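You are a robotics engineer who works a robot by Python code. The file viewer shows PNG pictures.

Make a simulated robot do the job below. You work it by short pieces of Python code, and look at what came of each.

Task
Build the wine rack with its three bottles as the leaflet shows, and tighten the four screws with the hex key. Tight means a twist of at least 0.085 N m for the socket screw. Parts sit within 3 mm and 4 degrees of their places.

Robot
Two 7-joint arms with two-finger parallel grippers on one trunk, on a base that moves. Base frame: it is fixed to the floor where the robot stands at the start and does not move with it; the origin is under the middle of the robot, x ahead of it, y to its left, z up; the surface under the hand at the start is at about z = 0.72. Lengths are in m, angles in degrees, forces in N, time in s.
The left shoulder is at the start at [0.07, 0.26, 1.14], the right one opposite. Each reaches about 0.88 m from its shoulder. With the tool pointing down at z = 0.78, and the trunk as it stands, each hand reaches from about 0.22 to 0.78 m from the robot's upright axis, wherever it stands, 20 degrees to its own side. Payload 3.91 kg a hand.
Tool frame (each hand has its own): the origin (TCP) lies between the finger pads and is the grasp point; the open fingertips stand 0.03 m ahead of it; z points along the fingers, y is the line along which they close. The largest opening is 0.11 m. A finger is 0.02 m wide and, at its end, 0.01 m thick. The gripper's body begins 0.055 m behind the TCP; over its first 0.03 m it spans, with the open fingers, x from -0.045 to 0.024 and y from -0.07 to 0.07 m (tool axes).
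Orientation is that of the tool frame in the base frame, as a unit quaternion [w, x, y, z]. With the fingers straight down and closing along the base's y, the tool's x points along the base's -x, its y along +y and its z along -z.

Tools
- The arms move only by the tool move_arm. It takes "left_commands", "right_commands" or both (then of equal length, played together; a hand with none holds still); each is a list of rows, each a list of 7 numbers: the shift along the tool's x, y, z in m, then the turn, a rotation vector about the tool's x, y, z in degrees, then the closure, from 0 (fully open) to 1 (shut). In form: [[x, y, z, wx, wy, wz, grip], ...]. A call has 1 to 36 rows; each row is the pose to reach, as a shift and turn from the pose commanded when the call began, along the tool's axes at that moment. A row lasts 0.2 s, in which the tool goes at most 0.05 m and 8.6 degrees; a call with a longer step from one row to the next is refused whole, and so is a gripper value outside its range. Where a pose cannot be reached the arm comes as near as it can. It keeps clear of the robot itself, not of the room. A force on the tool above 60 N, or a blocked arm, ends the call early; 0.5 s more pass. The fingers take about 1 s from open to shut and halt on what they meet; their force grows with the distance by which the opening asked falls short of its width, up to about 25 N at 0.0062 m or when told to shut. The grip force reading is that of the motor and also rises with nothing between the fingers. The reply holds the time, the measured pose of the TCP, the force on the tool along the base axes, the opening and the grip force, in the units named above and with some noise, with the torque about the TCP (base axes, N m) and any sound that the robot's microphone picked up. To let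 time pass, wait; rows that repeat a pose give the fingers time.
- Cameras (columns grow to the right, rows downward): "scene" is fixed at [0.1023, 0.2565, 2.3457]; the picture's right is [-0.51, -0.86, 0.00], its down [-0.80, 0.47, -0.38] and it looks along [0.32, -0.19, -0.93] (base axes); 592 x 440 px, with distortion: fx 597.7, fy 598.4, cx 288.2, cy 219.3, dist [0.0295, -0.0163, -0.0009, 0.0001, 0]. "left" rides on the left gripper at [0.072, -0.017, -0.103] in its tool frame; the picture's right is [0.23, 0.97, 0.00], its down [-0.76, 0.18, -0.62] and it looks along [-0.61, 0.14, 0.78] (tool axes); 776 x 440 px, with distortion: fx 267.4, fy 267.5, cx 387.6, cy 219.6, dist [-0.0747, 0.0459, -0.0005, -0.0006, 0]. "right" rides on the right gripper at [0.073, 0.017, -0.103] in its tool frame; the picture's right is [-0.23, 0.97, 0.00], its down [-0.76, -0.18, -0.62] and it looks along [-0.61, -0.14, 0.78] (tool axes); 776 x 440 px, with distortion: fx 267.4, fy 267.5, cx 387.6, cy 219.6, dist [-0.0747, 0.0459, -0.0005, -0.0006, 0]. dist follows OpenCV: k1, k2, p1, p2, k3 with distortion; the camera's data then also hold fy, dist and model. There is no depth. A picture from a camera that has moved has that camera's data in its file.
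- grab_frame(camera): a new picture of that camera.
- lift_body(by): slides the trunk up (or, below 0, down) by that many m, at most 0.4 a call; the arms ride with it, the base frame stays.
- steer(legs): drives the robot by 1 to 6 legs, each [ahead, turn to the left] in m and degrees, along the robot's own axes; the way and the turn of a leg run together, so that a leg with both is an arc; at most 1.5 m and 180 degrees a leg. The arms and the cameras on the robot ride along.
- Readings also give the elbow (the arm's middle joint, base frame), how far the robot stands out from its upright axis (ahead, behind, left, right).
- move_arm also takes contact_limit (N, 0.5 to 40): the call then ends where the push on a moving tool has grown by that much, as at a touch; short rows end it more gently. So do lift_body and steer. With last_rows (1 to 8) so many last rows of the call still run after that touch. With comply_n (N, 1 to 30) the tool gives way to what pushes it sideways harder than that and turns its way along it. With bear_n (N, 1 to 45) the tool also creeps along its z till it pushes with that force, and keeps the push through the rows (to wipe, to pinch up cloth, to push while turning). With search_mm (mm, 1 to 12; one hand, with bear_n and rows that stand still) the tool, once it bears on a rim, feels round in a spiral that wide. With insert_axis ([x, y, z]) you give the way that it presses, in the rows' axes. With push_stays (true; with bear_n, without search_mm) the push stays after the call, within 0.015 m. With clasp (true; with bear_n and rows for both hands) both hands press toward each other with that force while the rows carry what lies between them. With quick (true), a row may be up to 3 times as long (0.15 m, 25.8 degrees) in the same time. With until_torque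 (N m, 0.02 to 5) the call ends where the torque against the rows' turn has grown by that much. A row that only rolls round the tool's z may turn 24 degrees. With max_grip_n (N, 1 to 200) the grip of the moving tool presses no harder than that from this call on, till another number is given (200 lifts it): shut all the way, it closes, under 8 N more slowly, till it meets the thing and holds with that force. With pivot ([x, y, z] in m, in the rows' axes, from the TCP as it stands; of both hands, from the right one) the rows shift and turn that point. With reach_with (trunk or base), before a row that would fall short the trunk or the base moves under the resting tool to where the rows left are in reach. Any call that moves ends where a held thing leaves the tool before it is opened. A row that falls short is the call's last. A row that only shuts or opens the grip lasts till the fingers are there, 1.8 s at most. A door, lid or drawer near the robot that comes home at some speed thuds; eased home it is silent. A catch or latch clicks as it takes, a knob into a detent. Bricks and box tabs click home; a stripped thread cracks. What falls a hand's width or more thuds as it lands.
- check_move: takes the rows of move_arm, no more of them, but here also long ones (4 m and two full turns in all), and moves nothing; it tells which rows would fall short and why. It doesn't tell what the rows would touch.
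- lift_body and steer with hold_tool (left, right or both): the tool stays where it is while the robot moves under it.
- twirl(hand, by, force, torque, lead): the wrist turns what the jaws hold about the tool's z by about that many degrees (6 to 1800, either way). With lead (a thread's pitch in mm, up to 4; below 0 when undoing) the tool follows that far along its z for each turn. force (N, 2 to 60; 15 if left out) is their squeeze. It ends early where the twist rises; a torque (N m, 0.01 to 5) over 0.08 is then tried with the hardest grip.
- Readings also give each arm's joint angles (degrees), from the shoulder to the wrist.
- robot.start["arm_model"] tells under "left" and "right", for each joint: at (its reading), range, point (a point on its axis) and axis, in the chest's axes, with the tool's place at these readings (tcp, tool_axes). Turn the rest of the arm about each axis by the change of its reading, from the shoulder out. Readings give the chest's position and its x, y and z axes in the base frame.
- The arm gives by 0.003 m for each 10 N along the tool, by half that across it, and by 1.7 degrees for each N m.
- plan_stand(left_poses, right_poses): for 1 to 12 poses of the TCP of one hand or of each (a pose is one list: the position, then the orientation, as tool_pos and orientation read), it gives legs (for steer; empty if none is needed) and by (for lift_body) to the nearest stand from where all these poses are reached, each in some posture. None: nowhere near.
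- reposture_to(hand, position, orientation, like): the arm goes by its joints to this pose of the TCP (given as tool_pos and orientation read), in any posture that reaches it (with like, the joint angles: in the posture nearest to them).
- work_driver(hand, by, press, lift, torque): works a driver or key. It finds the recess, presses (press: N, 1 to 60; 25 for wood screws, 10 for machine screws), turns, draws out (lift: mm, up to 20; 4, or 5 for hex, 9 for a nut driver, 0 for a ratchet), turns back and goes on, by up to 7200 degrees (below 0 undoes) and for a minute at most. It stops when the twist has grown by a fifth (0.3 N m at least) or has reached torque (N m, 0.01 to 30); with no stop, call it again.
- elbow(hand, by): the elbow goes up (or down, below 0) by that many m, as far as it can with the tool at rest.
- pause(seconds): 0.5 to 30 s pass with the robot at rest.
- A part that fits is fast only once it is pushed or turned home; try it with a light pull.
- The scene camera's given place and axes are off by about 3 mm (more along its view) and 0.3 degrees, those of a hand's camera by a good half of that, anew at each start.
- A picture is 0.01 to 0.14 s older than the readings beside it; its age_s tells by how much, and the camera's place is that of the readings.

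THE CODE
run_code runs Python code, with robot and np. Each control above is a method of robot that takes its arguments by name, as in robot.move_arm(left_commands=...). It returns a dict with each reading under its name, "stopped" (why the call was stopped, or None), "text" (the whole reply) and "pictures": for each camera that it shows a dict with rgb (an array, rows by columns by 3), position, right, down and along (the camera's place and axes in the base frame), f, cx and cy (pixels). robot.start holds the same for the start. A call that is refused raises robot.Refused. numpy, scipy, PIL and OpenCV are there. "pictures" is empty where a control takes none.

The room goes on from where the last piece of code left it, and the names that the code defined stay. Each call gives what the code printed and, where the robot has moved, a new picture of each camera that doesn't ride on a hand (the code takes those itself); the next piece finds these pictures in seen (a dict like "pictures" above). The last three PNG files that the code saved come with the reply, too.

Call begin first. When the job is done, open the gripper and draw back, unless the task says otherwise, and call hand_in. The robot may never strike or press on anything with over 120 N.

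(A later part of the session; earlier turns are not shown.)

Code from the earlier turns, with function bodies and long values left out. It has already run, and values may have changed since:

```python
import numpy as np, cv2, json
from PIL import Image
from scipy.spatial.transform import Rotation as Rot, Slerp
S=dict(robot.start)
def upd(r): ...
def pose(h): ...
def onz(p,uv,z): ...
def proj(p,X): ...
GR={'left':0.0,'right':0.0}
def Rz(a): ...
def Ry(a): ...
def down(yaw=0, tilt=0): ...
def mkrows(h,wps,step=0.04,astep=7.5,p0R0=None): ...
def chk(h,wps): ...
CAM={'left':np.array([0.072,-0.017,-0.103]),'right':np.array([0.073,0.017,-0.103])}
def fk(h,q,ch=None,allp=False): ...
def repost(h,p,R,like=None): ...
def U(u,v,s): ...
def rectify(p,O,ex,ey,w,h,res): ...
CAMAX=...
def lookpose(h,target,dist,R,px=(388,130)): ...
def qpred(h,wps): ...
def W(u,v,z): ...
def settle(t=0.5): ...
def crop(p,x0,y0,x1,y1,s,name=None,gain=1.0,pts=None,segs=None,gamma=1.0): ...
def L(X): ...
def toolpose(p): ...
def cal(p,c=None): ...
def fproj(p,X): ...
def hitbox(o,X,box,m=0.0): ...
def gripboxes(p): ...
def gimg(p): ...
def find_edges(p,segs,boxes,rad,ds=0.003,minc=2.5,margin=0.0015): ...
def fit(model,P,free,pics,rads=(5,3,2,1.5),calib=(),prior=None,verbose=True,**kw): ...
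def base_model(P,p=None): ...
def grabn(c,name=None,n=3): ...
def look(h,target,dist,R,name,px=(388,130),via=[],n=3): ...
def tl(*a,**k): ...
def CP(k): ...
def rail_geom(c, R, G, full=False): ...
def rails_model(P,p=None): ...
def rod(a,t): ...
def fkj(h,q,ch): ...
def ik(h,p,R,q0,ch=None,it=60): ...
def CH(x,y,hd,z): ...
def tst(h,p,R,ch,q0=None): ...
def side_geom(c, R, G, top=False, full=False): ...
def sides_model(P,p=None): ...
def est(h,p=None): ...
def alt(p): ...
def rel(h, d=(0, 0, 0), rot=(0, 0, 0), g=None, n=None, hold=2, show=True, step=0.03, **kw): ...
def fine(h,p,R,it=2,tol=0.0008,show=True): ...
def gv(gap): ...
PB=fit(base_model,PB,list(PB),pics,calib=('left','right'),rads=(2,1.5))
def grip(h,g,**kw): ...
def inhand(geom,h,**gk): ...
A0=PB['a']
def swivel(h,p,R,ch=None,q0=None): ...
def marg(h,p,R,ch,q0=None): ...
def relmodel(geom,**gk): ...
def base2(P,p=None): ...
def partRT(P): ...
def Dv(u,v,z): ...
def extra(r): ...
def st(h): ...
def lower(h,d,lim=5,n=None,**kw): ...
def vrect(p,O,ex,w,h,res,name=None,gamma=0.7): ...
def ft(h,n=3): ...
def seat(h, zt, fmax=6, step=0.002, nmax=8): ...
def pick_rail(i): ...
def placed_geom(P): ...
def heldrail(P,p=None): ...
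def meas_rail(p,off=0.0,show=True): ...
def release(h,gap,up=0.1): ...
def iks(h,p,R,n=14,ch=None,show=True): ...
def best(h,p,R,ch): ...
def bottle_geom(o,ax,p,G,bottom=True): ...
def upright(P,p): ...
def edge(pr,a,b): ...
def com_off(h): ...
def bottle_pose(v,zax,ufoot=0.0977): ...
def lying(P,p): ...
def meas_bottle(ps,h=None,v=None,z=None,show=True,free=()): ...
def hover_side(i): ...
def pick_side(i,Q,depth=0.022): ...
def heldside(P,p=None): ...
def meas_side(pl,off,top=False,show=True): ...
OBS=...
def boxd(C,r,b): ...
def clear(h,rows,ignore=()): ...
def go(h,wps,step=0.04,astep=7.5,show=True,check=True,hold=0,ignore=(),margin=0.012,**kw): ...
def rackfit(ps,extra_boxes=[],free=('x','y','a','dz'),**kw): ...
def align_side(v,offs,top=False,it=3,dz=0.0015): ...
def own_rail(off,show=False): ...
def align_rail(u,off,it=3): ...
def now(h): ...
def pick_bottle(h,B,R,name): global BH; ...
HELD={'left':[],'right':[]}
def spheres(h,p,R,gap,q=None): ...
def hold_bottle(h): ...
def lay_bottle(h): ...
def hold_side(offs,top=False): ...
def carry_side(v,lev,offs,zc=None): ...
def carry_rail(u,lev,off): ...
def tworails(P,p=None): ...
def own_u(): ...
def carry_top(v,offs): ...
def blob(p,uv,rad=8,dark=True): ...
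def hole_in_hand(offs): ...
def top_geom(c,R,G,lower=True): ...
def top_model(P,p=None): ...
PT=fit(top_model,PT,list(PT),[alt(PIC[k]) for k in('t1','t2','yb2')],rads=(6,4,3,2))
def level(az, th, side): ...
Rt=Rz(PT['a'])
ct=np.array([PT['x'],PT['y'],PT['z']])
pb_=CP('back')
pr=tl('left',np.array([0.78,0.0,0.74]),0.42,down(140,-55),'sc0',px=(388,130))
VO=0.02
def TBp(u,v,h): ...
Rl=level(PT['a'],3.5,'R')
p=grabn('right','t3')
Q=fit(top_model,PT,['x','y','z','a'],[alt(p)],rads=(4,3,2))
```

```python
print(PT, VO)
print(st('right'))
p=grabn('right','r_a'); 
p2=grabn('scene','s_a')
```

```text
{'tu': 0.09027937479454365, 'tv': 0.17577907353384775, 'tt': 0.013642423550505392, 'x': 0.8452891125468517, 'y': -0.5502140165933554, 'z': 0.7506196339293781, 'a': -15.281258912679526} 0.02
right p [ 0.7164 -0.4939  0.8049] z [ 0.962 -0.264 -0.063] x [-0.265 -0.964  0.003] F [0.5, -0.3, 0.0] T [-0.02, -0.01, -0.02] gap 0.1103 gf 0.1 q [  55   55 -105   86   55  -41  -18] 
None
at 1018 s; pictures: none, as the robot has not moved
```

```python
def LT(X): return Rt.T@(np.array(X)-np.array([ct[0],ct[1],0.72]))
t,R=est('right'); print(np.round(LT(t)*1000,1))
r=rel('right',(0,0,-0.011),n=3,hold=2)
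t,R=est('right'); print(np.round(LT(t)*1000,1), S['right_mean force'])
r=rel('right',(0,0,-0.008),n=8,hold=0,contact_limit=2.0)
print(r['text'][:600])
settle(); t,R=est('right'); print(np.round(LT(t)*1000,1), S['right_mean force'],S['right_ft_torque'])
p=grabn('right','r_b'); crop(p,0,0,776,440,1,'a.png')
```

```text
[-139.3   20.2   84.9]
right p [ 0.7145 -0.4949  0.7941] z [ 0.962 -0.264 -0.063] x [-0.265 -0.964  0.003] F [1.1, 0.0, -0.1] T [-0.03, -0.03, -0.02] gap 0.1103 gf 0.0 q [  54   54 -105   84   56  -41  -18] 
[-140.2   19.1   74.4] [0.16, -0.03, -0.25]
right p [ 0.7153 -0.4944  0.7896] z [ 0.962 -0.266 -0.061] x [-0.267 -0.964  0.003] F [-0.2, 0.1, 0.0] T [-0.01, 0.0, -0.02] gap 0.1099 gf 0.0 q [  53   54 -105   83   56  -40  -18] STOP: stopped in row 7 (right hand): the force on the tool changed by as much as was asked; the commanded pose now lies on the row's lin
t: 1021.0
left_tool_pos: [0.4694, 0.43, 1.0108]
left_orientation: [-0.004, 0.996, 0.087, -0.001]
left_contact_force: [-0.2, 0.2, -0.6]
left_ft_torque: [0.01, 0.03, -0.02]
left_finger_gap: 0.11
left_gripper_force: 0.0
left_joint angles: [145.9, 58.0, -134.7, 119.2, -82.6, 25.5, -28.8]
left_elbow: [0.2681, 0.5576, 1.2834]
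right_tool_pos: [0.7153, -0.4944, 0.7896]
right_orientation: [0.414, -0.442, 0.579, -0.546]
right_contact_force: [-0.2, 0.1, 0.0]
right_ft_torque: [-0.01, 0.0, -0.02]
right_finger_gap: 0.1099
right_gripper_force: 0.0
right_joint angles: [53.4, 53.9, -104.9, 83.1, 56.1, -40.4, -
[-140.    19.8   69.5] [0.55, 0.21, 0.99] [-0.02, -0.01, -0.02]
at 1021 s; pictures: scene, a.png
```

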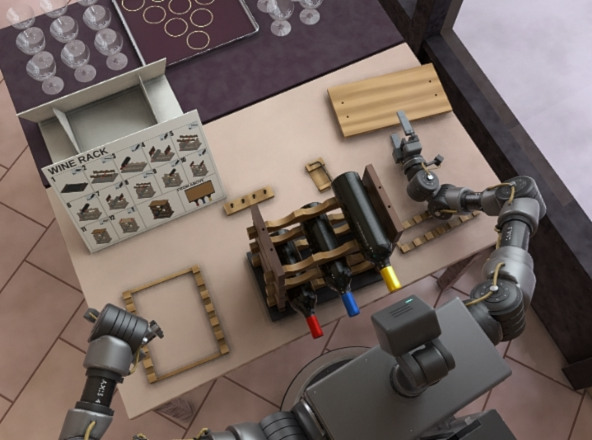

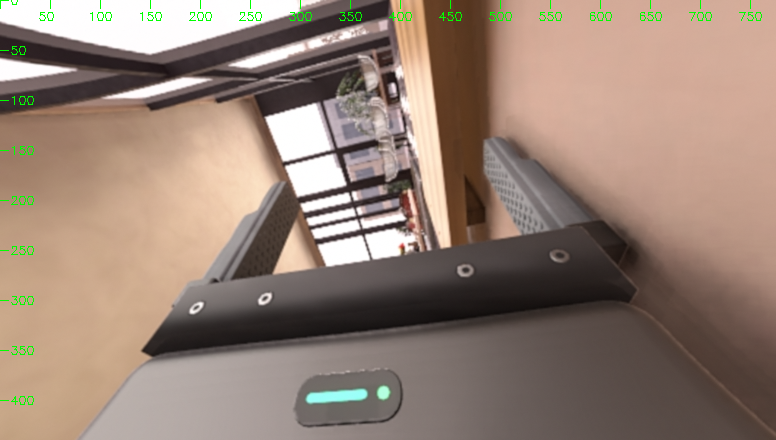

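```python
sc0=grabn('scene','s_b')
r=rel('right',Rt@np.array([0.026,0,0.0003]),n=8,hold=1,contact_limit=2.5)
settle(); t,R=est('right'); print(np.round(LT(t)*1000,1), S['right_mean force'],S['right_ft_torque'])
p=grabn('right','r_c'); crop(p,350,60,650,280,3,'a.png',gamma=0.7)
```

```text
right p [ 0.7411 -0.5026  0.7879] z [ 0.962 -0.264 -0.063] x [-0.265 -0.964  0.003] F [0.9, -0.6, 0.2] T [-0.01, 0.05, -0.01] gap 0.1099 gf 0.0 q [  54   52 -103   77   50  -38  -13] 
[-112.7   19.3   68.6] [0.1, -0.26, 0.48] [0.0, -0.02, -0.03]
at 1024 s; pictures: scene, a.png
```

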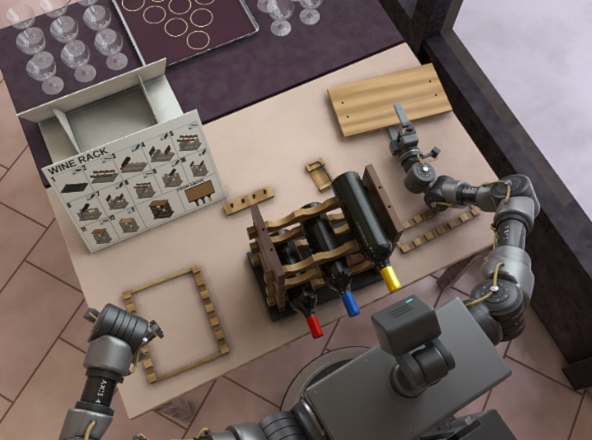

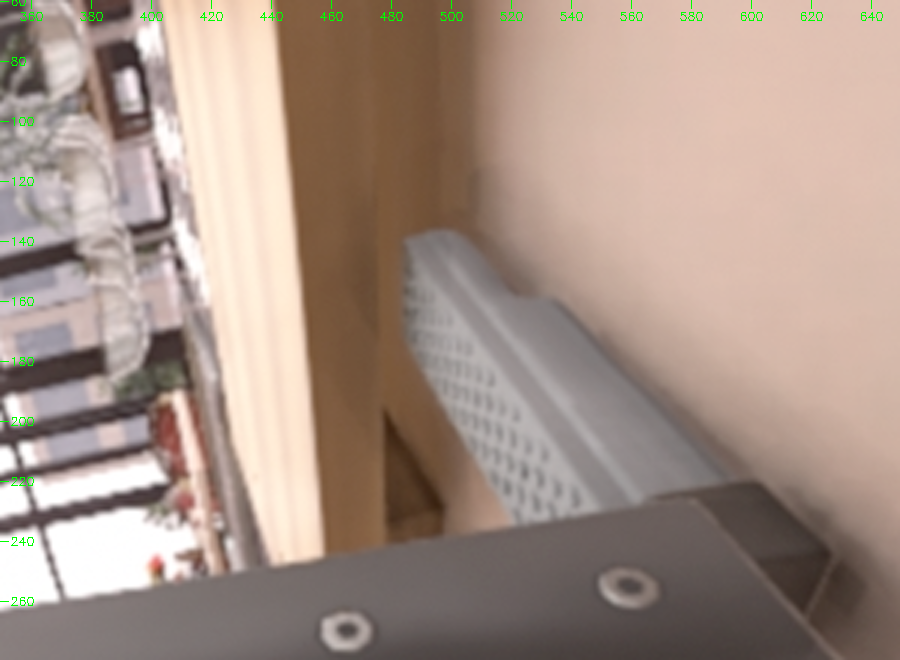

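```python
r=rel('right',Rt@np.array([0.040,0,0.0003]),n=12,hold=1,contact_limit=2.0)
settle(); t,R=est('right'); print(np.round(LT(t)*1000,1), S['right_mean force'],S['right_ft_torque'])
p=grabn('right','r_d'); crop(p,350,60,650,280,3,'a.png',gamma=0.7)
sc1=grabn('scene','s_c')
a=crop(sc0,310,50,470,170,4); b=crop(sc1,310,50,470,170,4); Image.fromarray(np.hstack([a,b])).save('b.png')
```

```text
right p [ 0.7775 -0.5117  0.7889] z [ 0.962 -0.266 -0.063] x [-0.267 -0.964  0.002] F [-0.8, -1.0, 0.6] T [0.02, 0.0, -0.04] gap 0.1101 gf 0.1 q [  56   49 -100   68   43  -34   -7] 
[-74.7  19.9  69.1] [-0.42, -0.22, 0.7] [0.0, -0.02, -0.01]
at 1027 s; pictures: scene, a.png, b.png
```

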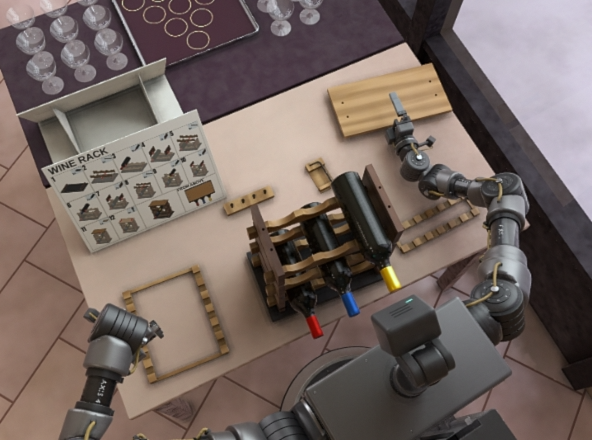

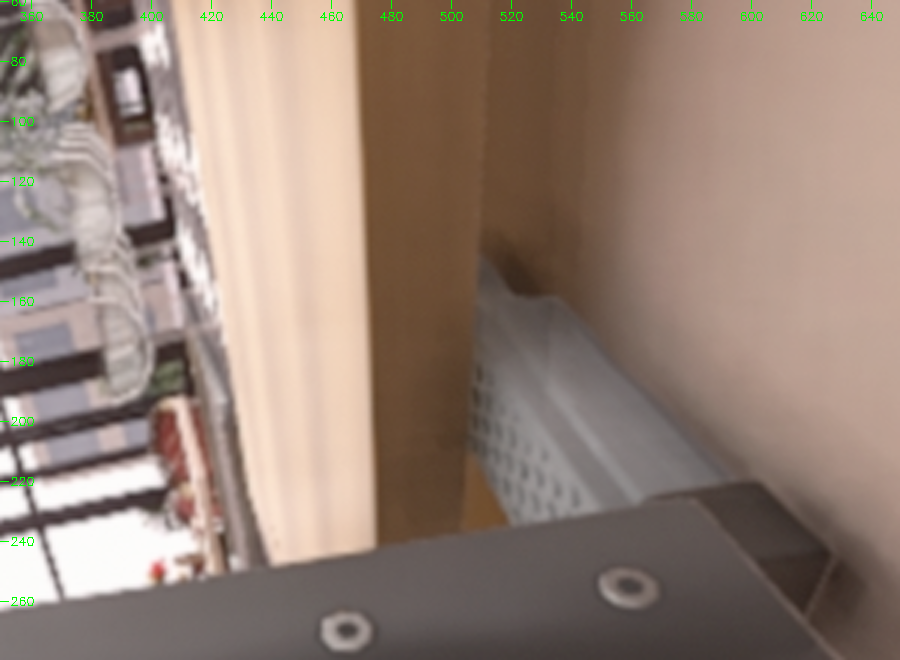

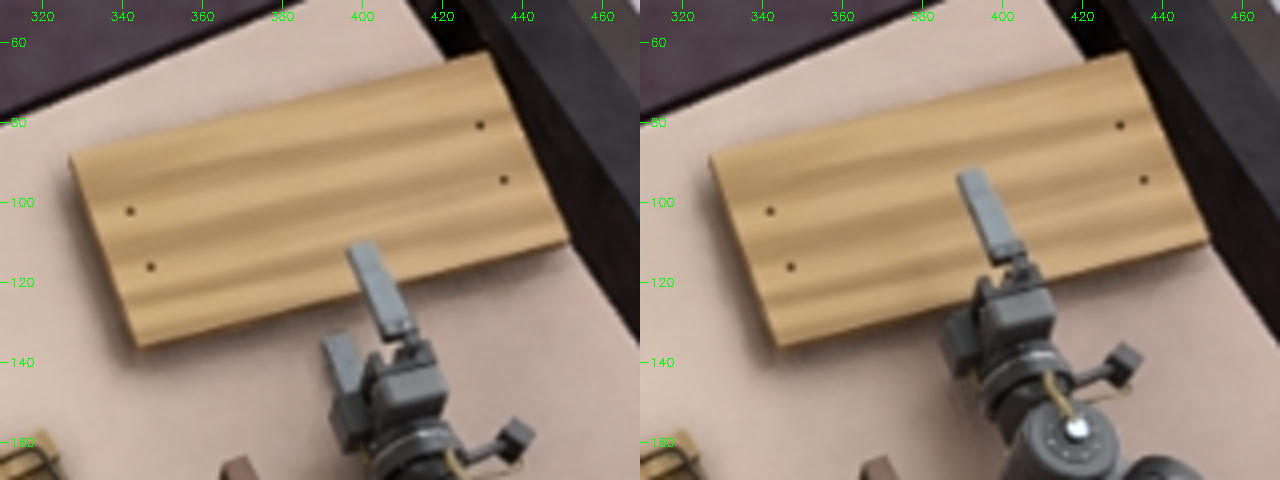

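```python
r=rel('right',Rt@np.array([0.008,0,0.0]),n=3,hold=1,contact_limit=2.0)
settle(); t,R=est('right'); print(np.round(LT(t)*1000,1), S['right_mean force'])
u0=LT(t)[0]; Ld=0.08-u0
def scoop(gap,th,h=0.0705):
    u=0.08-Ld*np.cos(np.radians(th))+ (gap/2)*np.sin(np.radians(th))
    return (TBp(u,VO,h),level(PT['a'],th,'R'),gv(gap))
for gap,th in [(0.09,4.5),(0.07,8),(0.05,11.8),(0.03,15.6),(0.02,17.5)]:
    print(gap,th,np.round(LT(scoop(gap,th)[0])*1000,1))
print(chk('right',[scoop(0.05,11.8),scoop(0.02,17.5)]) if 'chk' in globals() else '')
```

```text
right p [ 0.7864 -0.5133  0.7902] z [ 0.962 -0.264 -0.063] x [-0.265 -0.964  0.003] F [-0.9, 0.5, 0.1] T [0.0, 0.02, -0.01] gap 0.1101 gf 0.1 q [ 56  48 -99  66  41 -33  -6] 
[-65.9  19.9  70.5] [0.0, -0.17, -0.46]
0.09 4.5 [-61.9  20.   70.5]
0.07 8 [-59.6  20.   70.5]
0.05 11.8 [-57.7  20.   70.5]
0.03 15.6 [-56.5  20.   70.5]
0.02 17.5 [-56.1  20.   70.5]
every row is in reach
{'stopped': None, 'text': 'every row is in reach', 'every row is in reach': '', 'pictures': {}}
at 1029 s; pictures: scene
```

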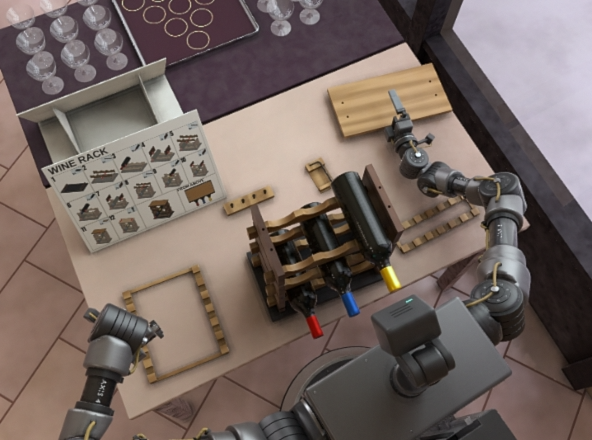

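```python
def absrows(h,wps):
    p0,R0_=pose(h); return [[*map(float,R0_.T@(w[0]-p0)),*map(float,np.degrees(Rot.from_matrix(R0_.T@w[1]).as_rotvec())),float(w[2])] for w in wps]
def thg(g): return float(np.interp(g,[0.014,0.02,0.03,0.05,0.07,0.09,0.11],[18.6,17.5,15.6,11.8,8,4.5,3.5]))
wps=[scoop(g,thg(g)) for g in np.arange(0.105,0.064,-0.005)]
rows=absrows('right',wps); rows+=[rows[-1]]*2
r=upd(robot.move_arm(right_commands=rows)); GR['right']=rows[-1][6]; st('right'); extra(r)
settle(); t,R=est('right'); print(np.round(LT(t)*1000,1), S['right_mean force'],S['right_ft_torque'])
p=grabn('right','r_e'); crop(p,200,0,700,320,2,'a.png',gamma=0.7)
sc1=grabn('scene','s_c')
a=crop(sc0,310,50,470,170,4); b=crop(sc1,310,50,470,170,4); Image.fromarray(np.hstack([a,b])).save('b.png')
```

```text
right p [ 0.7962 -0.5162  0.7904] z [ 0.953 -0.262 -0.154] x [-0.265 -0.964 -0.002] F [-1.4, 0.4, -2.9] T [-0.04, -0.09, 0.0] gap 0.0657 gf 1.3 q [ 58  49 -97  68  31 -34  -3] 
[-57.   20.8  70.5] [-0.23, 0.39, -2.66] [-0.02, -0.02, 0.02]
at 1032 s; pictures: scene, a.png, b.png
```

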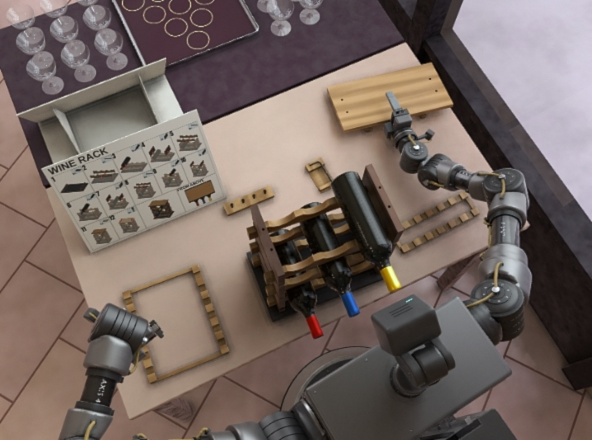

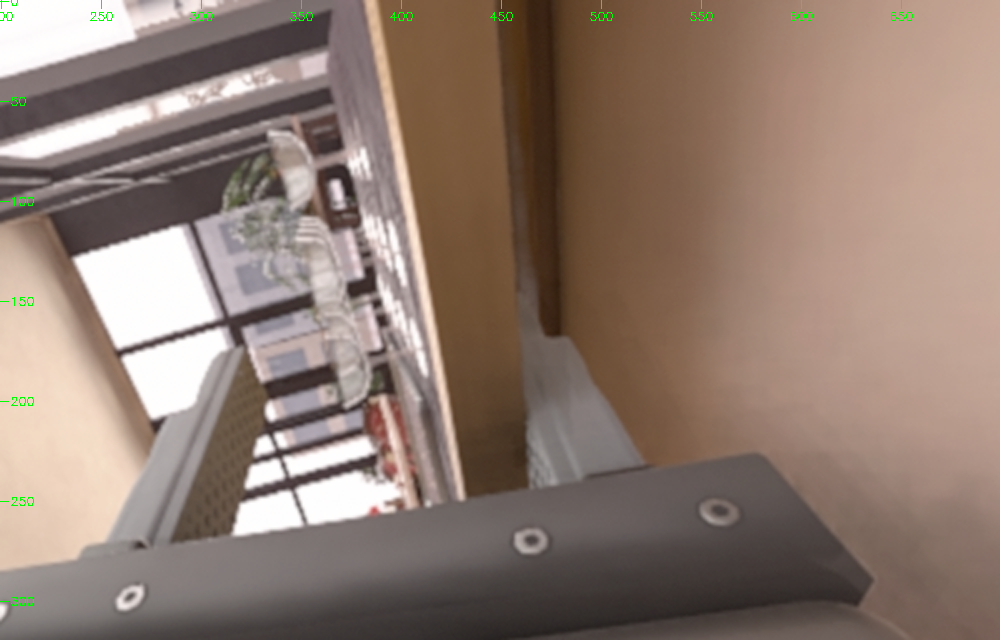

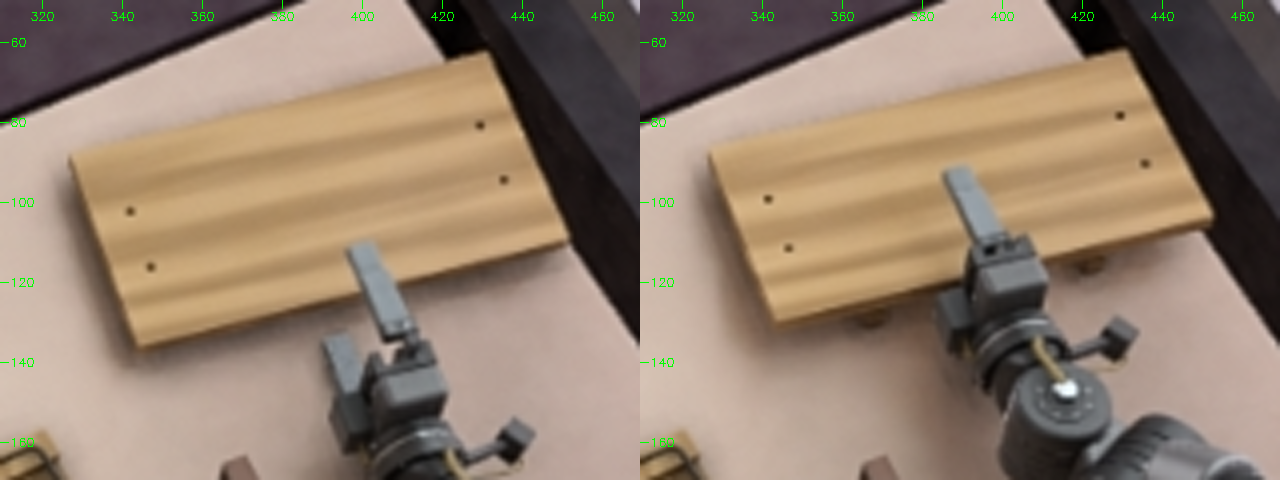

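```python
wps=[scoop(g,thg(g)) for g in np.arange(0.060,0.019,-0.005)]
rows=absrows('right',wps); rows+=[rows[-1]]*2
r=upd(robot.move_arm(right_commands=rows)); GR['right']=rows[-1][6]; st('right'); extra(r)
settle(); t,R=est('right'); print(np.round(LT(t)*1000,1), S['right_mean force'],S['right_ft_torque'])
p=grabn('right','r_e'); crop(p,200,0,700,320,2,'a.png',gamma=0.7)
grip('right',1.0,max_grip_n=200)
settle(); t,R=est('right'); print(np.round(LT(t)*1000,1), S['right_mean force'],S['right_ft_torque'])
p=grabn('right','r_f'); crop(p,200,0,700,320,2,'c.png',gamma=0.7)
sc1=grabn('scene','s_c')
a=crop(sc0,310,50,470,170,4); b=crop(sc1,310,50,470,170,4); Image.fromarray(np.hstack([a,b])).save('b.png')
```

```text
right p [ 0.7945 -0.5166  0.7883] z [ 0.921 -0.248 -0.301] x [-0.259 -0.966  0.003] F [-0.5, -1.2, -2.8] T [-0.02, -0.07, 0.0] gap 0.0201 gf 1.0 q [ 62  52 -96  72  16 -35   3] 
[-57.7  19.9  68.9] [0.52, 0.03, -2.78] [0.02, -0.05, 0.0]
right p [ 0.7935 -0.5166  0.7897] z [ 0.918 -0.246 -0.311] x [-0.259 -0.966  0.001] F [0.9, -0.6, -0.5] T [0.07, 0.17, 0.02] gap 0.014 gf 24.9 q [ 62  52 -96  73  15 -35   3] 
[-58.2  19.6  69.9] [-0.05, -0.1, -0.58] [0.01, 0.21, 0.02]
at 1037 s; pictures: scene, a.png, c.png, b.png
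```

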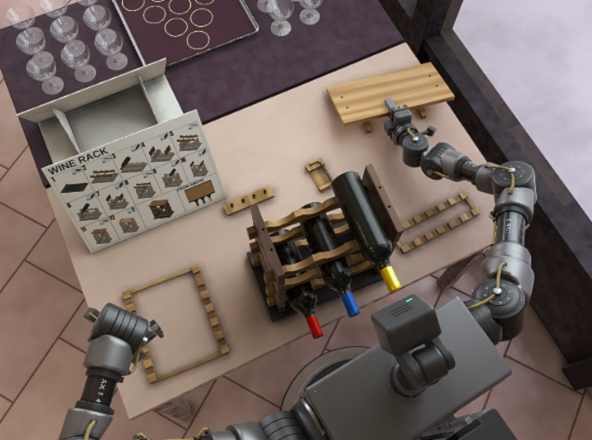

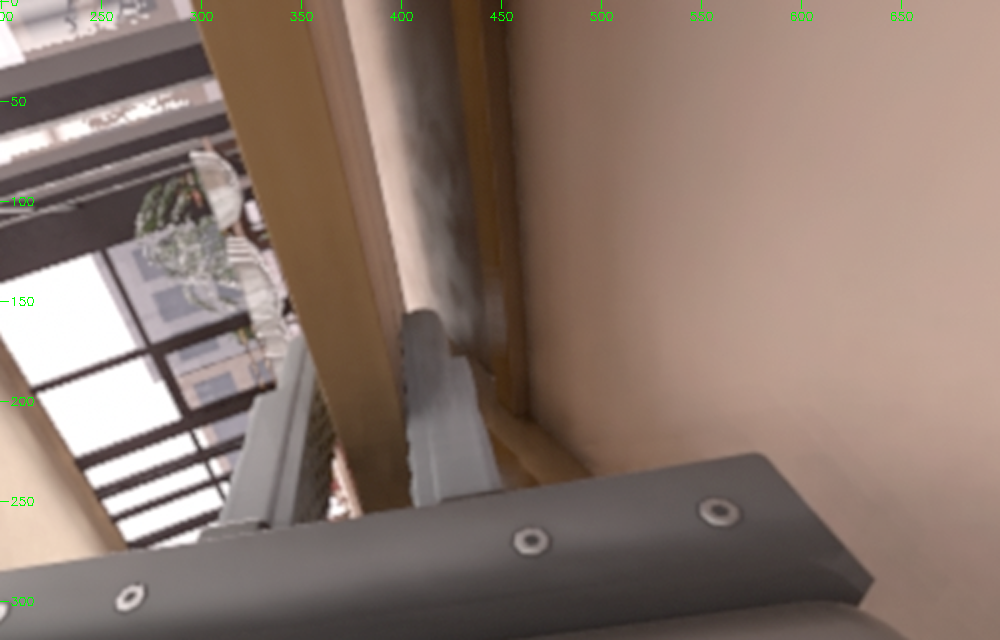

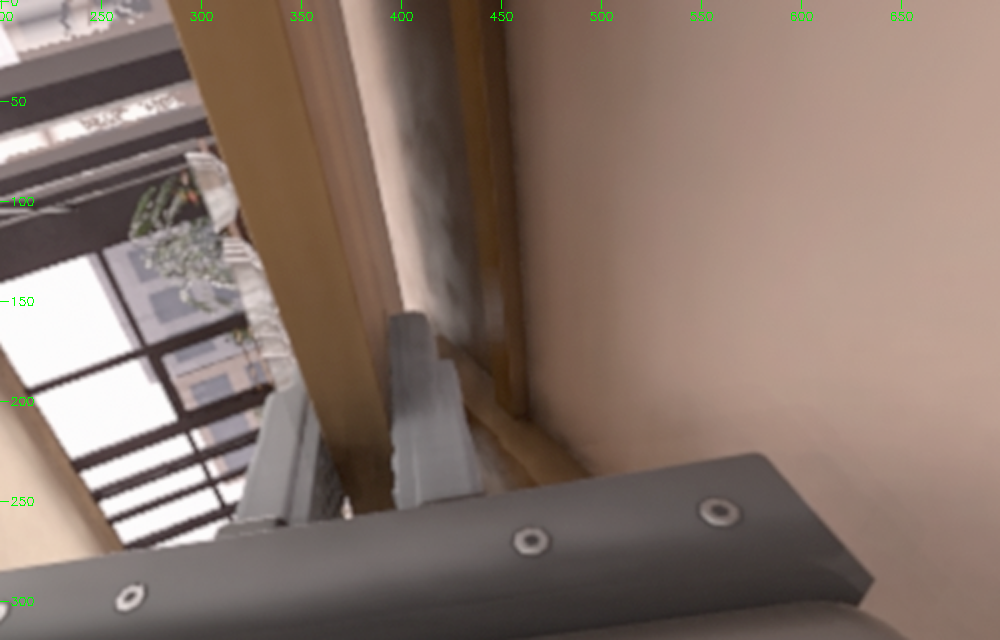

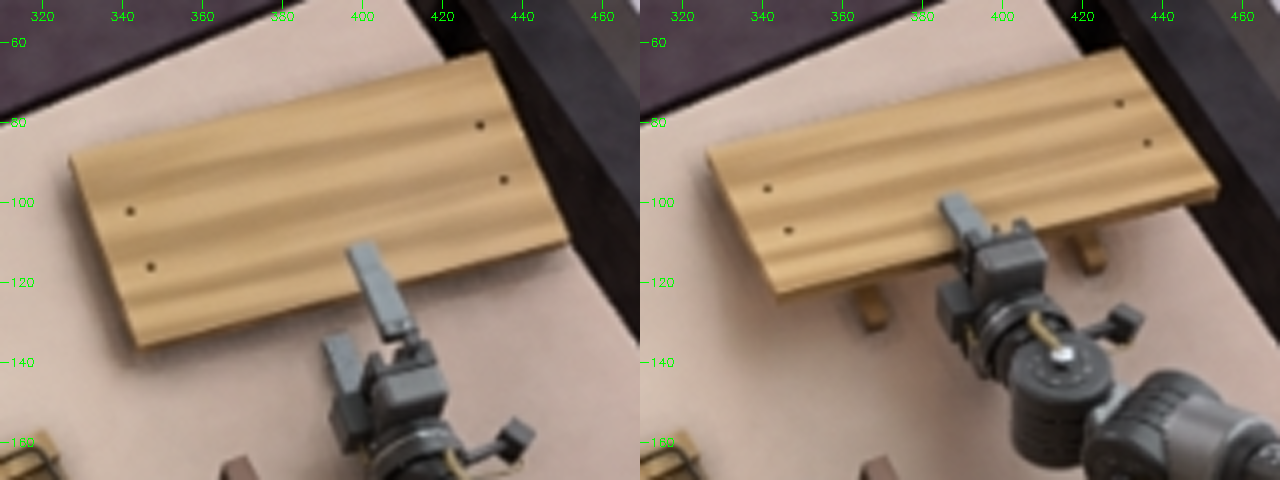

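```python
r=rel('right',(0,0,0.02),n=5,hold=3)
for i in range(2):
    r=upd(robot.pause(seconds=1.0)); t,R=est('right'); print(np.round(LT(t)*1000,1), S['right_mean force'],S['right_ft_torque'],S['right_finger_gap'])
p=grabn('right','r_g'); crop(p,200,0,700,320,2,'c.png',gamma=0.7)
```

```text
right p [ 0.7937 -0.5159  0.8099] z [ 0.919 -0.249 -0.307] x [-0.261 -0.965  0.003] F [0.5, 0.5, -6.1] T [0.21, 0.35, 0.01] gap 0.014 gf 24.9 q [ 64  54 -95  76  13 -37   2] 
[-58.1  19.7  89.9] [0.03, -0.06, -6.24] [0.23, 0.36, 0.0] 0.014
[-58.2  19.8  89.9] [0.1, -0.11, -5.96] [0.22, 0.31, 0.01] 0.014
at 1041 s; pictures: scene, c.png
```

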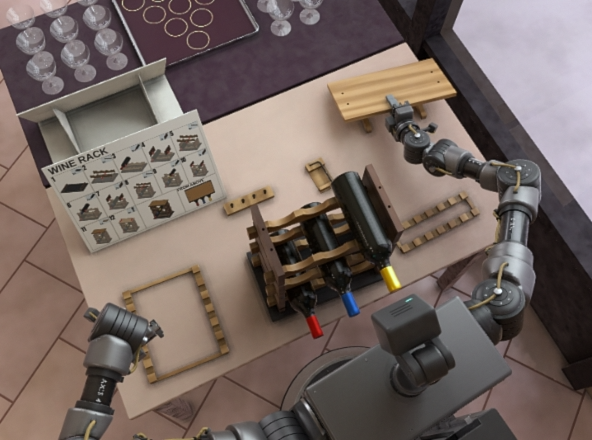

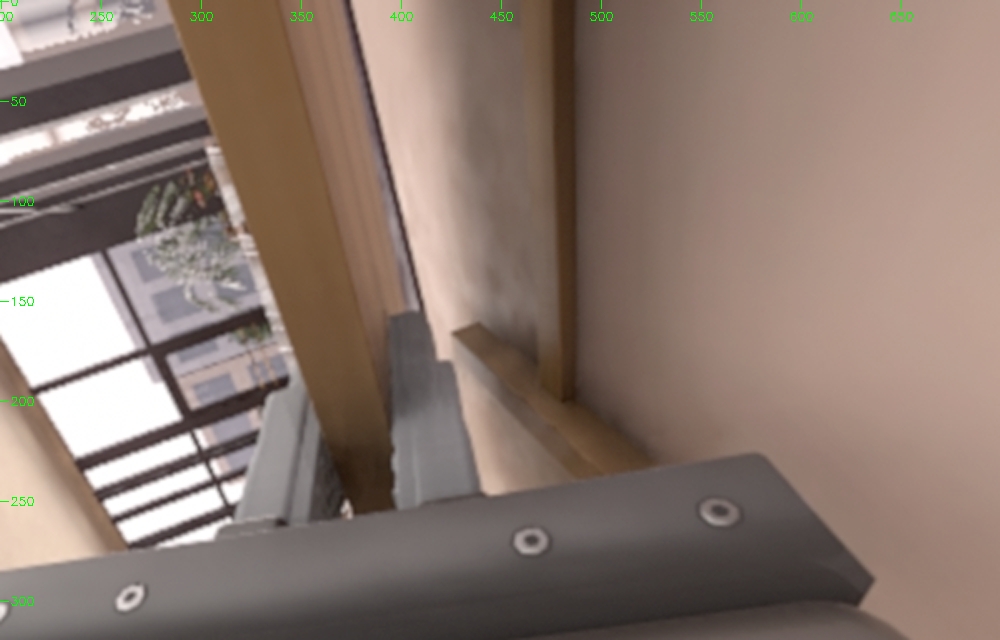

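```python
HELD['right']=[(np.array([0.02+a,0,0.065+b]),0.012) for a in np.linspace(-0.17,0.17,9) for b in np.linspace(-0.085,0.085,5)]
OBS['board']=(OBS['board'][0],OBS['board'][1],(-0.09,-0.105,-0.03),(0.09,0.105,-0.013))
r=upd(robot.lift_body(by=0.14)); st('right'); extra(r); print(S['chest position'])
wps=[(np.array([0.76,-0.48,1.05]),level(-13,8,'R')),(np.array([0.74,-0.42,1.23]),level(-8,0,'R')),(np.array([0.75,-0.2,1.23]),level(4,0,'R')),(np.array([0.75,0.02,1.23]),level(14,0,'R'))]
qpred('right',wps)
rows=mkrows('right',wps,0.03,5); print(len(rows)); print(robot.check_move(right_commands=rows)['text']); print(clear('right',rows))
```

```text
right p [ 0.7944 -0.5158  0.949 ] z [ 0.919 -0.25  -0.305] x [-0.261 -0.965  0.004] F [-0.2, -0.3, -6.4] T [0.19, 0.32, -0.04] gap 0.014 gf 24.8 q [ 64  54 -95  76  13 -37   3] 
[0.063, -0.0111, 1.2557]
[ 0.76 -0.48  1.05] [ 60.  61. -83.  96.  24. -45. -15.] 0.0 48
[ 0.74 -0.42  1.23] [ 72.  64. -72. 113.   6. -55. -12.] 0.0 31
[ 0.75 -0.2   1.23] [ 72.  40. -76. 114.  19. -67. -30.] 0.0 30
[0.75 0.02 1.23] [ 73.  11. -79.  98.  32. -67. -45.] 0.0 34
27
every row is in reach
{'other': np.float64(0.26274568473575627), 'rack': np.float64(0.082144635274544), 'leaflet': np.float64(0.25194286641903163), 'table': np.float64(0.19714342088249479), 'window': np.float64(0.18152760661231948), 'comb': np.float64(0.2499795252616493), 'board': np.float64(0.18480407717120217)}
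at 1043 s; pictures: scene
```

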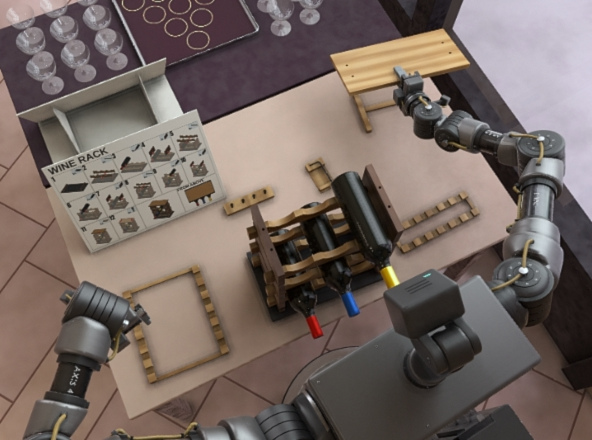

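```python
r=go('right',wps[:2],step=0.02,astep=3,hold=2)
print(S['right_mean force'],S['right_ft_torque'],S['right_elbow'])
rows=mkrows('right',wps[2:],0.02,3); print(len(rows),clear('right',rows))
r=go('right',wps[2:],step=0.02,astep=3,hold=2,margin=0.04)
print(S['right_mean force'],S['right_ft_torque'],S['right_elbow'],S['stands out'])
p=grabn('right','r_h'); crop(p,0,0,776,440,1,'c.png',gamma=0.8)
```

```text
right p [ 0.7388 -0.4214  1.2336] z [ 0.99  -0.143  0.001] x [-0.143 -0.99  -0.003] F [-0.4, -0.2, -5.9] T [0.17, 0.46, 0.01] gap 0.014 gf 24.6 q [ 84  66 -87 113   6 -55  -6] 
[0.05, 0.04, -5.56] [0.17, 0.46, 0.01] [0.3199, -0.6, 1.2344]
23 {'other': np.float64(0.2639836774379916), 'rack': np.float64(0.082144635274544), 'leaflet': np.float64(0.25194286641903163), 'table': np.float64(0.42037013509042825), 'window': np.float64(0.19750763672274302), 'comb': np.float64(0.39880992583488367), 'board': np.float64(0.4340622406941188)}
right p [0.7491 0.0221 1.2286] z [0.97  0.243 0.003] x [ 0.243 -0.97  -0.003] F [1.8, 0.6, -6.8] T [0.07, 0.42, -0.01] gap 0.014 gf 24.9 q [ 85  14 -91  99  16 -70 -16] 
[0.03, 0.03, -5.82] [0.07, 0.42, -0.01] [0.5043, -0.3286, 1.2155] [0.72, 0.284, 0.65, 0.375]
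at 1056 s; pictures: scene, c.png
```

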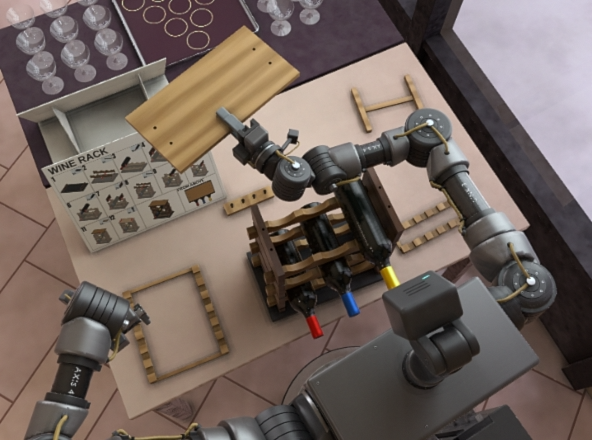

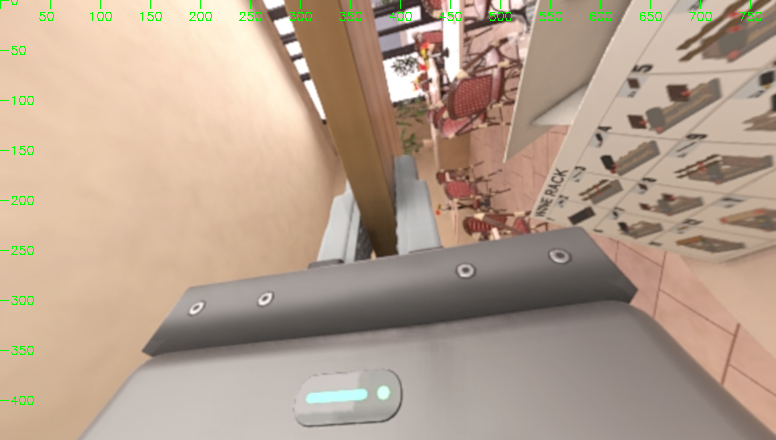

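```python
rel('left',(0,0,0.09))
r=upd(robot.steer(legs=[[-0.08,0],[0,-46]])); extra(r); print(r['stopped'],S['robot x, y, heading'],S['right_finger_gap'],S['right_ft_torque'])
x,y,hd=S['robot x, y, heading']; print(np.array([x,y])-0.29*np.array([np.cos(np.radians(hd)),np.sin(np.radians(hd))]))
```

```text
left p [0.4678 0.4305 1.2404] z [-0.003  0.008 -1.   ] x [ 0.985  0.173 -0.001] F [-0.6, -0.8, 0.1] T [-0.01, -0.01, -0.02] gap 0.11 gf 0.1 q [ 161   48 -143  110  -85   40  -38] 
None [-0.0173, -0.0091, -46.2] 0.014 [0.33, 0.28, 0.02]
[-0.218   0.2002]
at 1061 s; pictures: scene
```

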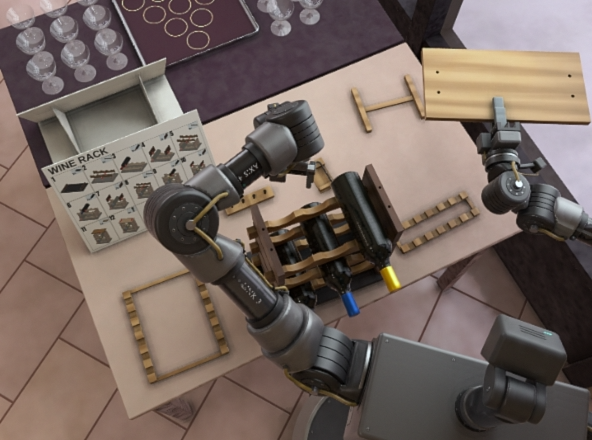

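```python
r=upd(robot.steer(legs=[[-0.29,0],[0,21]])); extra(r); settle(); print(r['stopped'],S['robot x, y, heading'],S['right_finger_gap'],S['right_ft_torque'],S['chest position'])
st('left');st('right')
Rpl=level(A0,0,'R')
qpred('right',[(W(-0.065,0.02,0.45),Rpl),(W(-0.065,0.02,0.37),Rpl),(W(-0.2,0.02,0.37),Rpl),(W(-0.27,0.02,0.42),Rpl)])
print(now('left'),now('right'))
```

```text
None [-0.2239, 0.2049, -25.6] 0.014 [0.21, 0.38, 0.01] [-0.2247, 0.2033, 1.2421]
left p [0.3345 0.4184 1.24  ] z [ 0.003  0.008 -1.   ] x [ 0.962 -0.273  0.001] F [-0.2, -0.6, 0.6] T [0.01, -0.01, 0.02] gap 0.11 gf 0.1 q [ 161   48 -144  110  -85   40  -37] 
right p [ 0.4102 -0.0676  1.2272] z [ 0.979 -0.206  0.005] x [-0.206 -0.979 -0.002] F [0.6, -0.9, -5.6] T [0.21, 0.38, 0.01] gap 0.014 gf 24.9 q [ 86  14 -90  99  14 -71 -14] 
[ 0.438 -0.051  1.17 ] [ 79.   9. -93.  89.  26. -62. -24.] 0.0 32
[ 0.438 -0.051  1.09 ] [ 66.   7. -91.  83.  40. -52. -39.] 0.0 30
[ 0.305 -0.029  1.09 ] [  32.    1.  -63.  113.   57.  -46. -102.] 0.0 24
[ 0.236 -0.018  1.14 ] [  20.  -13.  -53.  131.   66.  -49. -139.] 0.0 10
{} {'rack': 0.089}
at 1066 s; pictures: scene
```

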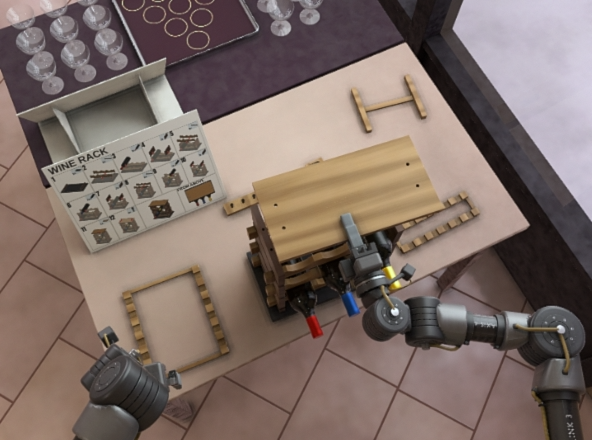

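```python
HOL=np.array([W(a*0.0262,b*0.145,0.361) for a in(-1,1) for b in(-1,1)])
def pxs(h,p,R,X):
    c=p+R@CAM[h]; d=(X-c)@R@CAMAX[h].T; return np.c_[387.6+267.4*d[:,0]/d[:,2],219.6+267.4*d[:,1]/d[:,2]]
for yaw in (157,165,172):
  for tilt,roll in ((-20,0),(-22,10),(-25,15)):
    R=Rot.from_rotvec(-Dv(1,0,0)*np.radians(roll)).as_matrix()@down(yaw,tilt)
    c=W(0,0.02,0.361+0.215); p=c-R@CAM['left']
    q,e,m=ik('left',p,R,S['left_joint angles'])
    print(yaw,tilt,roll,np.round(L(p),3),np.round(Rz(A0).T@R[:,2],2),np.round(q),round(e,4),round(m),np.round(pxs('left',p,R,HOL)).tolist())
```

```text
157 -20 0 [-0.036  0.011  0.455] [ 0.33 -0.08 -0.94] [ 115.  -17. -145.   30.  -59.   49.  -29.] 0.0 2 [[566.0, 157.0], [202.0, 167.0], [579.0, 87.0], [183.0, 91.0]]
157 -22 10 [-0.031 -0.011  0.457] [ 0.36 -0.25 -0.9 ] [ 113.  -10. -120.   32.  -65.   29.  -34.] 0.0 13 [[501.0, 164.0], [122.0, 185.0], [507.0, 103.0], [94.0, 98.0]]
157 -25 15 [-0.025 -0.023  0.459] [ 0.41 -0.33 -0.85] [ 111.   -5. -108.   38.  -64.   16.  -33.] 0.0 18 [[470.0, 178.0], [68.0, 205.0], [473.0, 120.0], [37.0, 112.0]]
165 -20 0 [-0.034  0.006  0.455] [ 0.34 -0.03 -0.94] [ 115.  -20. -147.   28.  -54.   56.  -16.] 0.0608 0 [[555.0, 184.0], [192.0, 143.0], [575.0, 119.0], [184.0, 63.0]]
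165 -22 10 [-0.03  -0.015  0.458] [ 0.37 -0.2  -0.91] [ 114.  -15. -133.   29.  -60.   39.  -21.] 0.0 8 [[494.0, 183.0], [107.0, 149.0], [508.0, 124.0], [91.0, 57.0]]
165 -25 15 [-0.023 -0.026  0.46 ] [ 0.42 -0.27 -0.86] [ 112.  -11. -117.   31.  -63.   23.  -25.] 0.0 12 [[465.0, 192.0], [50.0, 163.0], [475.0, 136.0], [32.0, 63.0]]
172 -20 0 [-0.032  0.002  0.455] [ 0.34  0.01 -0.94] [ 116.  -22. -147.   29.  -47.   62.   -3.] 0.1239 0 [[543.0, 206.0], [187.0, 121.0], [569.0, 146.0], [188.0, 38.0]]
172 -22 10 [-0.028 -0.019  0.458] [ 0.37 -0.15 -0.91] [ 114.  -18. -146.   28.  -52.   49.   -6.] 0.0 1 [[487.0, 198.0], [98.0, 116.0], [506.0, 143.0], [93.0, 19.0]]
172 -25 15 [-0.021 -0.029  0.461] [ 0.42 -0.22 -0.88] [ 113.  -16. -133.   27.  -58.   36.  -12.] 0.0 7 [[459.0, 205.0], [39.0, 123.0], [475.0, 151.0], [34.0, 19.0]]
at 1066 s; pictures: none, as the robot has not moved
```

```python
r=go('right',[(W(-0.205,0.02,0.47),Rpl),(W(-0.205,0.02,0.40),Rpl)],step=0.02,astep=3,hold=2)
print(now('right'))
Rlk=Rot.from_rotvec(-Dv(1,0,0)*np.radians(10)).as_matrix()@down(156,-22)
clk=W(-0.002,0.03,0.361+0.235); plk=clk-Rlk@CAM['left']
print(np.round(pxs('left',plk,Rlk,HOL)))
wl=[(np.array([0.42,0.25,1.25]),down(160,-10),1.0),(plk+[0,0.03,0.03],Rlk,1.0),(plk,Rlk,1.0)]
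qpred('left',wl); rows=mkrows('left',wl); print(robot.check_move(left_commands=rows)['text']); print(clear('left',rows))
```

```text
right p [ 0.2964 -0.0307  1.1184] z [ 0.986 -0.165 -0.004] x [-0.165 -0.986  0.   ] F [-0.6, 1.0, -5.4] T [0.16, 0.38, 0.01] gap 0.014 gf 25.1 q [ 110    0 -138  119   10  -94   41] 
{'rack': 0.025}
[[498. 158.]
 [157. 180.]
 [502. 100.]
 [134. 104.]]
[0.42 0.25 1.25] [ 141.   31. -129.   91.  -76.   34.  -32.] 0.0 8
[ 0.466 -0.047  1.227] [ 119.   -2. -116.   45.  -67.   26.  -34.] 0.0 17
[ 0.466 -0.077  1.197] [ 115.   -7. -117.   36.  -66.   27.  -35.] 0.0 16
every row is in reach
{'other': np.float64(0.045071909412156524), 'rack': np.float64(0.09797350213394515), 'leaflet': np.float64(0.5369184213697106), 'table': np.float64(0.44590329638223836), 'window': np.float64(0.7512199454668743), 'comb': np.float64(0.47696592247237407), 'board': np.float64(0.6276675923516346)}
at 1069 s; pictures: scene
```

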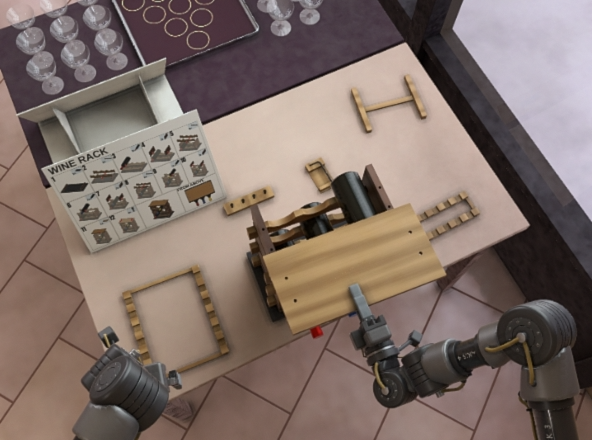

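```python
r=go('left',wl,hold=2); settle()
pA=grabn('left','ref_holes',n=5); pA=CP('ref_holes')
uv=proj(pA,HOL); print(np.round(uv,1))
crop(pA,0,0,776,300,2,'a.png',gamma=0.7,pts=uv)
```

```text
left p [ 0.4656 -0.0748  1.1974] z [ 0.314 -0.313 -0.896] x [ 0.859 -0.308  0.408] F [0.1, 0.0, 0.8] T [-0.01, 0.02, 0.0] gap 0.0001 gf 19.3 q [ 119   -6 -126   45  -56   32  -24] 
[[494.4 157.5]
 [168.4 181.1]
 [497.8 102.7]
 [146.2 108. ]]
at 1074 s; pictures: scene, a.png
```

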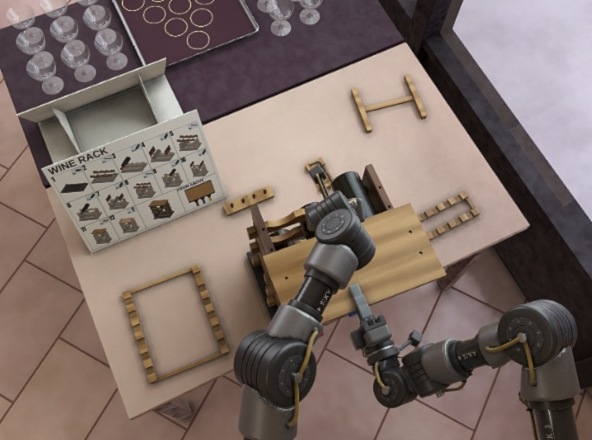

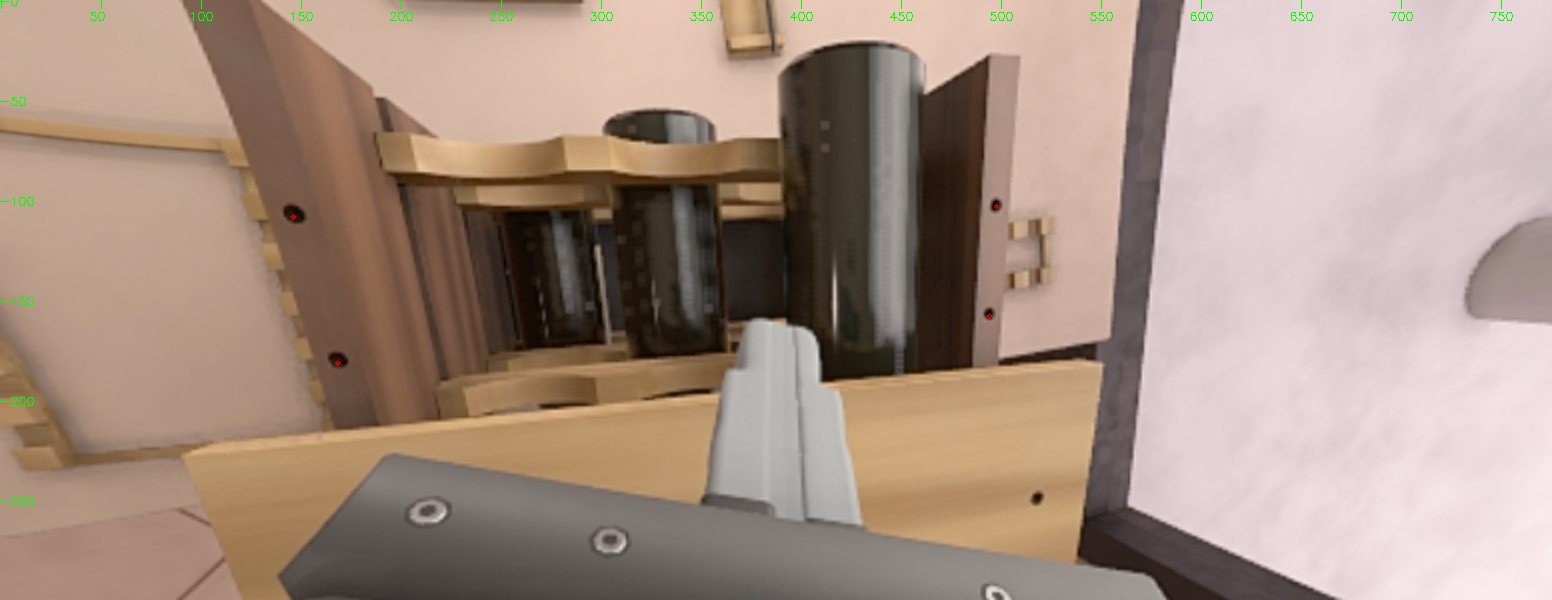

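```python
def hole_c(p,uv,rad=7):
    c=np.array(uv,float)
    for i in range(3):
        x,y=int(round(c[0])),int(round(c[1])); g=p['rgb'][y-rad:y+rad+1,x-rad:x+rad+1].astype(float).mean(2)
        Y,X=np.mgrid[-rad:rad+1,-rad:rad+1]; rr=np.hypot(X+x-c[0],Y+y-c[1])
        ring=(rr>rad-1.6)&(rr<=rad); bg=np.median(g[ring]); lo=np.percentile(g[rr<3],30)
        w=np.clip(((bg-g)/(bg-lo)-0.3)/0.4,0,1)*(rr<=rad-0.5)
        c=np.array([x+(w*X).sum()/w.sum(),y+(w*Y).sum()/w.sum()])
    return c,w.sum()
refuv=[]
for u_,rad in zip(uv,(5,8,5,8)):
    c,a=hole_c(pA,u_,rad); refuv.append(c); X=onz(pA,c,0.72+0.361)
    A_=np.linalg.norm(np.cross(onz(pA,c+[1,0],1.081)-X,onz(pA,c+[0,1],1.081)-X))*a
    print(np.round(c,2),np.round(L(X)*1000,2),'dia',round(2*np.sqrt(A_/np.pi)*1000,2))
REFH=np.array([onz(pA,c,1.081) for c in refuv])
rows=mkrows('right',[(W(-0.068,0.02,0.382),Rpl)],0.01,3); print(clear('right',rows))
rows=mkrows('right',[(W(-0.068,0.02,0.368),Rpl)],0.01,3); HELD_=HELD['right']; HELD['right']=[]; print(clear('right',rows)); HELD['right']=HELD_
```

```text
[494.06 156.42] [ -25.08 -144.56  361.  ] dia 6.03
[168.57 179.34] [-24.84 144.54 361.  ] dia 6.26
[497.47 102.23] [  26.64 -144.57  361.  ] dia 6.01
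[146.69 106.53] [ 27.18 144.44 361.  ] dia 6.16
{'other': np.float64(0.04002575565207031), 'rack': np.float64(0.0015835400169138536), 'leaflet': np.float64(0.3766939278023564), 'table': np.float64(0.30199999999999994), 'window': np.float64(0.5602749918475163), 'comb': np.float64(0.35239919946227716), 'board': np.float64(0.4504836065644369)}
{'other': np.float64(0.05764847061094301), 'rack': np.float64(-0.010182835722535748), 'leaflet': np.float64(0.49932023226342714), 'table': np.float64(0.28800000000000014), 'window': np.float64(0.5636892730610152), 'comb': np.float64(0.36345676479336253), 'board': np.float64(0.5884345859644943)}
at 1074 s; pictures: none, as the robot has not moved
```

```python
rb=placed_geom(dict(x=PB['x'],y=PB['y'],a=PB['a'],dz=0))[1]
q,_,_=ik('right',W(-0.068,0.02,0.368),Rpl,S['right_joint angles'])
HELD['right']=[]; C,rr=spheres('right',W(-0.068,0.02,0.368),Rpl,0.014,q); HELD['right']=HELD_
for i,(c,r_) in enumerate(zip(C,rr)):
    for b in rb:
        d=boxd(c[None],np.array([r_]),b)
        if d<0.02: print(i,np.round(L(c),3),r_,'box',np.round(L(b[0]),3),np.round(b[2],3),np.round(b[3],3),round(d,3))
p=grabn('right','r_i'); crop(p,0,0,776,440,1,'c.png',gamma=0.8)
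s=grabn('scene'); crop(s,320,260,460,390,6,'b.png')
```

```text
16 [-0.176 -0.055  0.351] 0.03 box [ 0.    -0.088  0.316] [-0.13 -0.04 -0.04] [0.1  0.04 0.04] 0.016
16 [-0.176 -0.055  0.351] 0.03 box [ 0.    -0.088  0.316] [-0.205 -0.02  -0.02 ] [0.1  0.02 0.02] -0.01
at 1074 s; pictures: c.png, b.png
```

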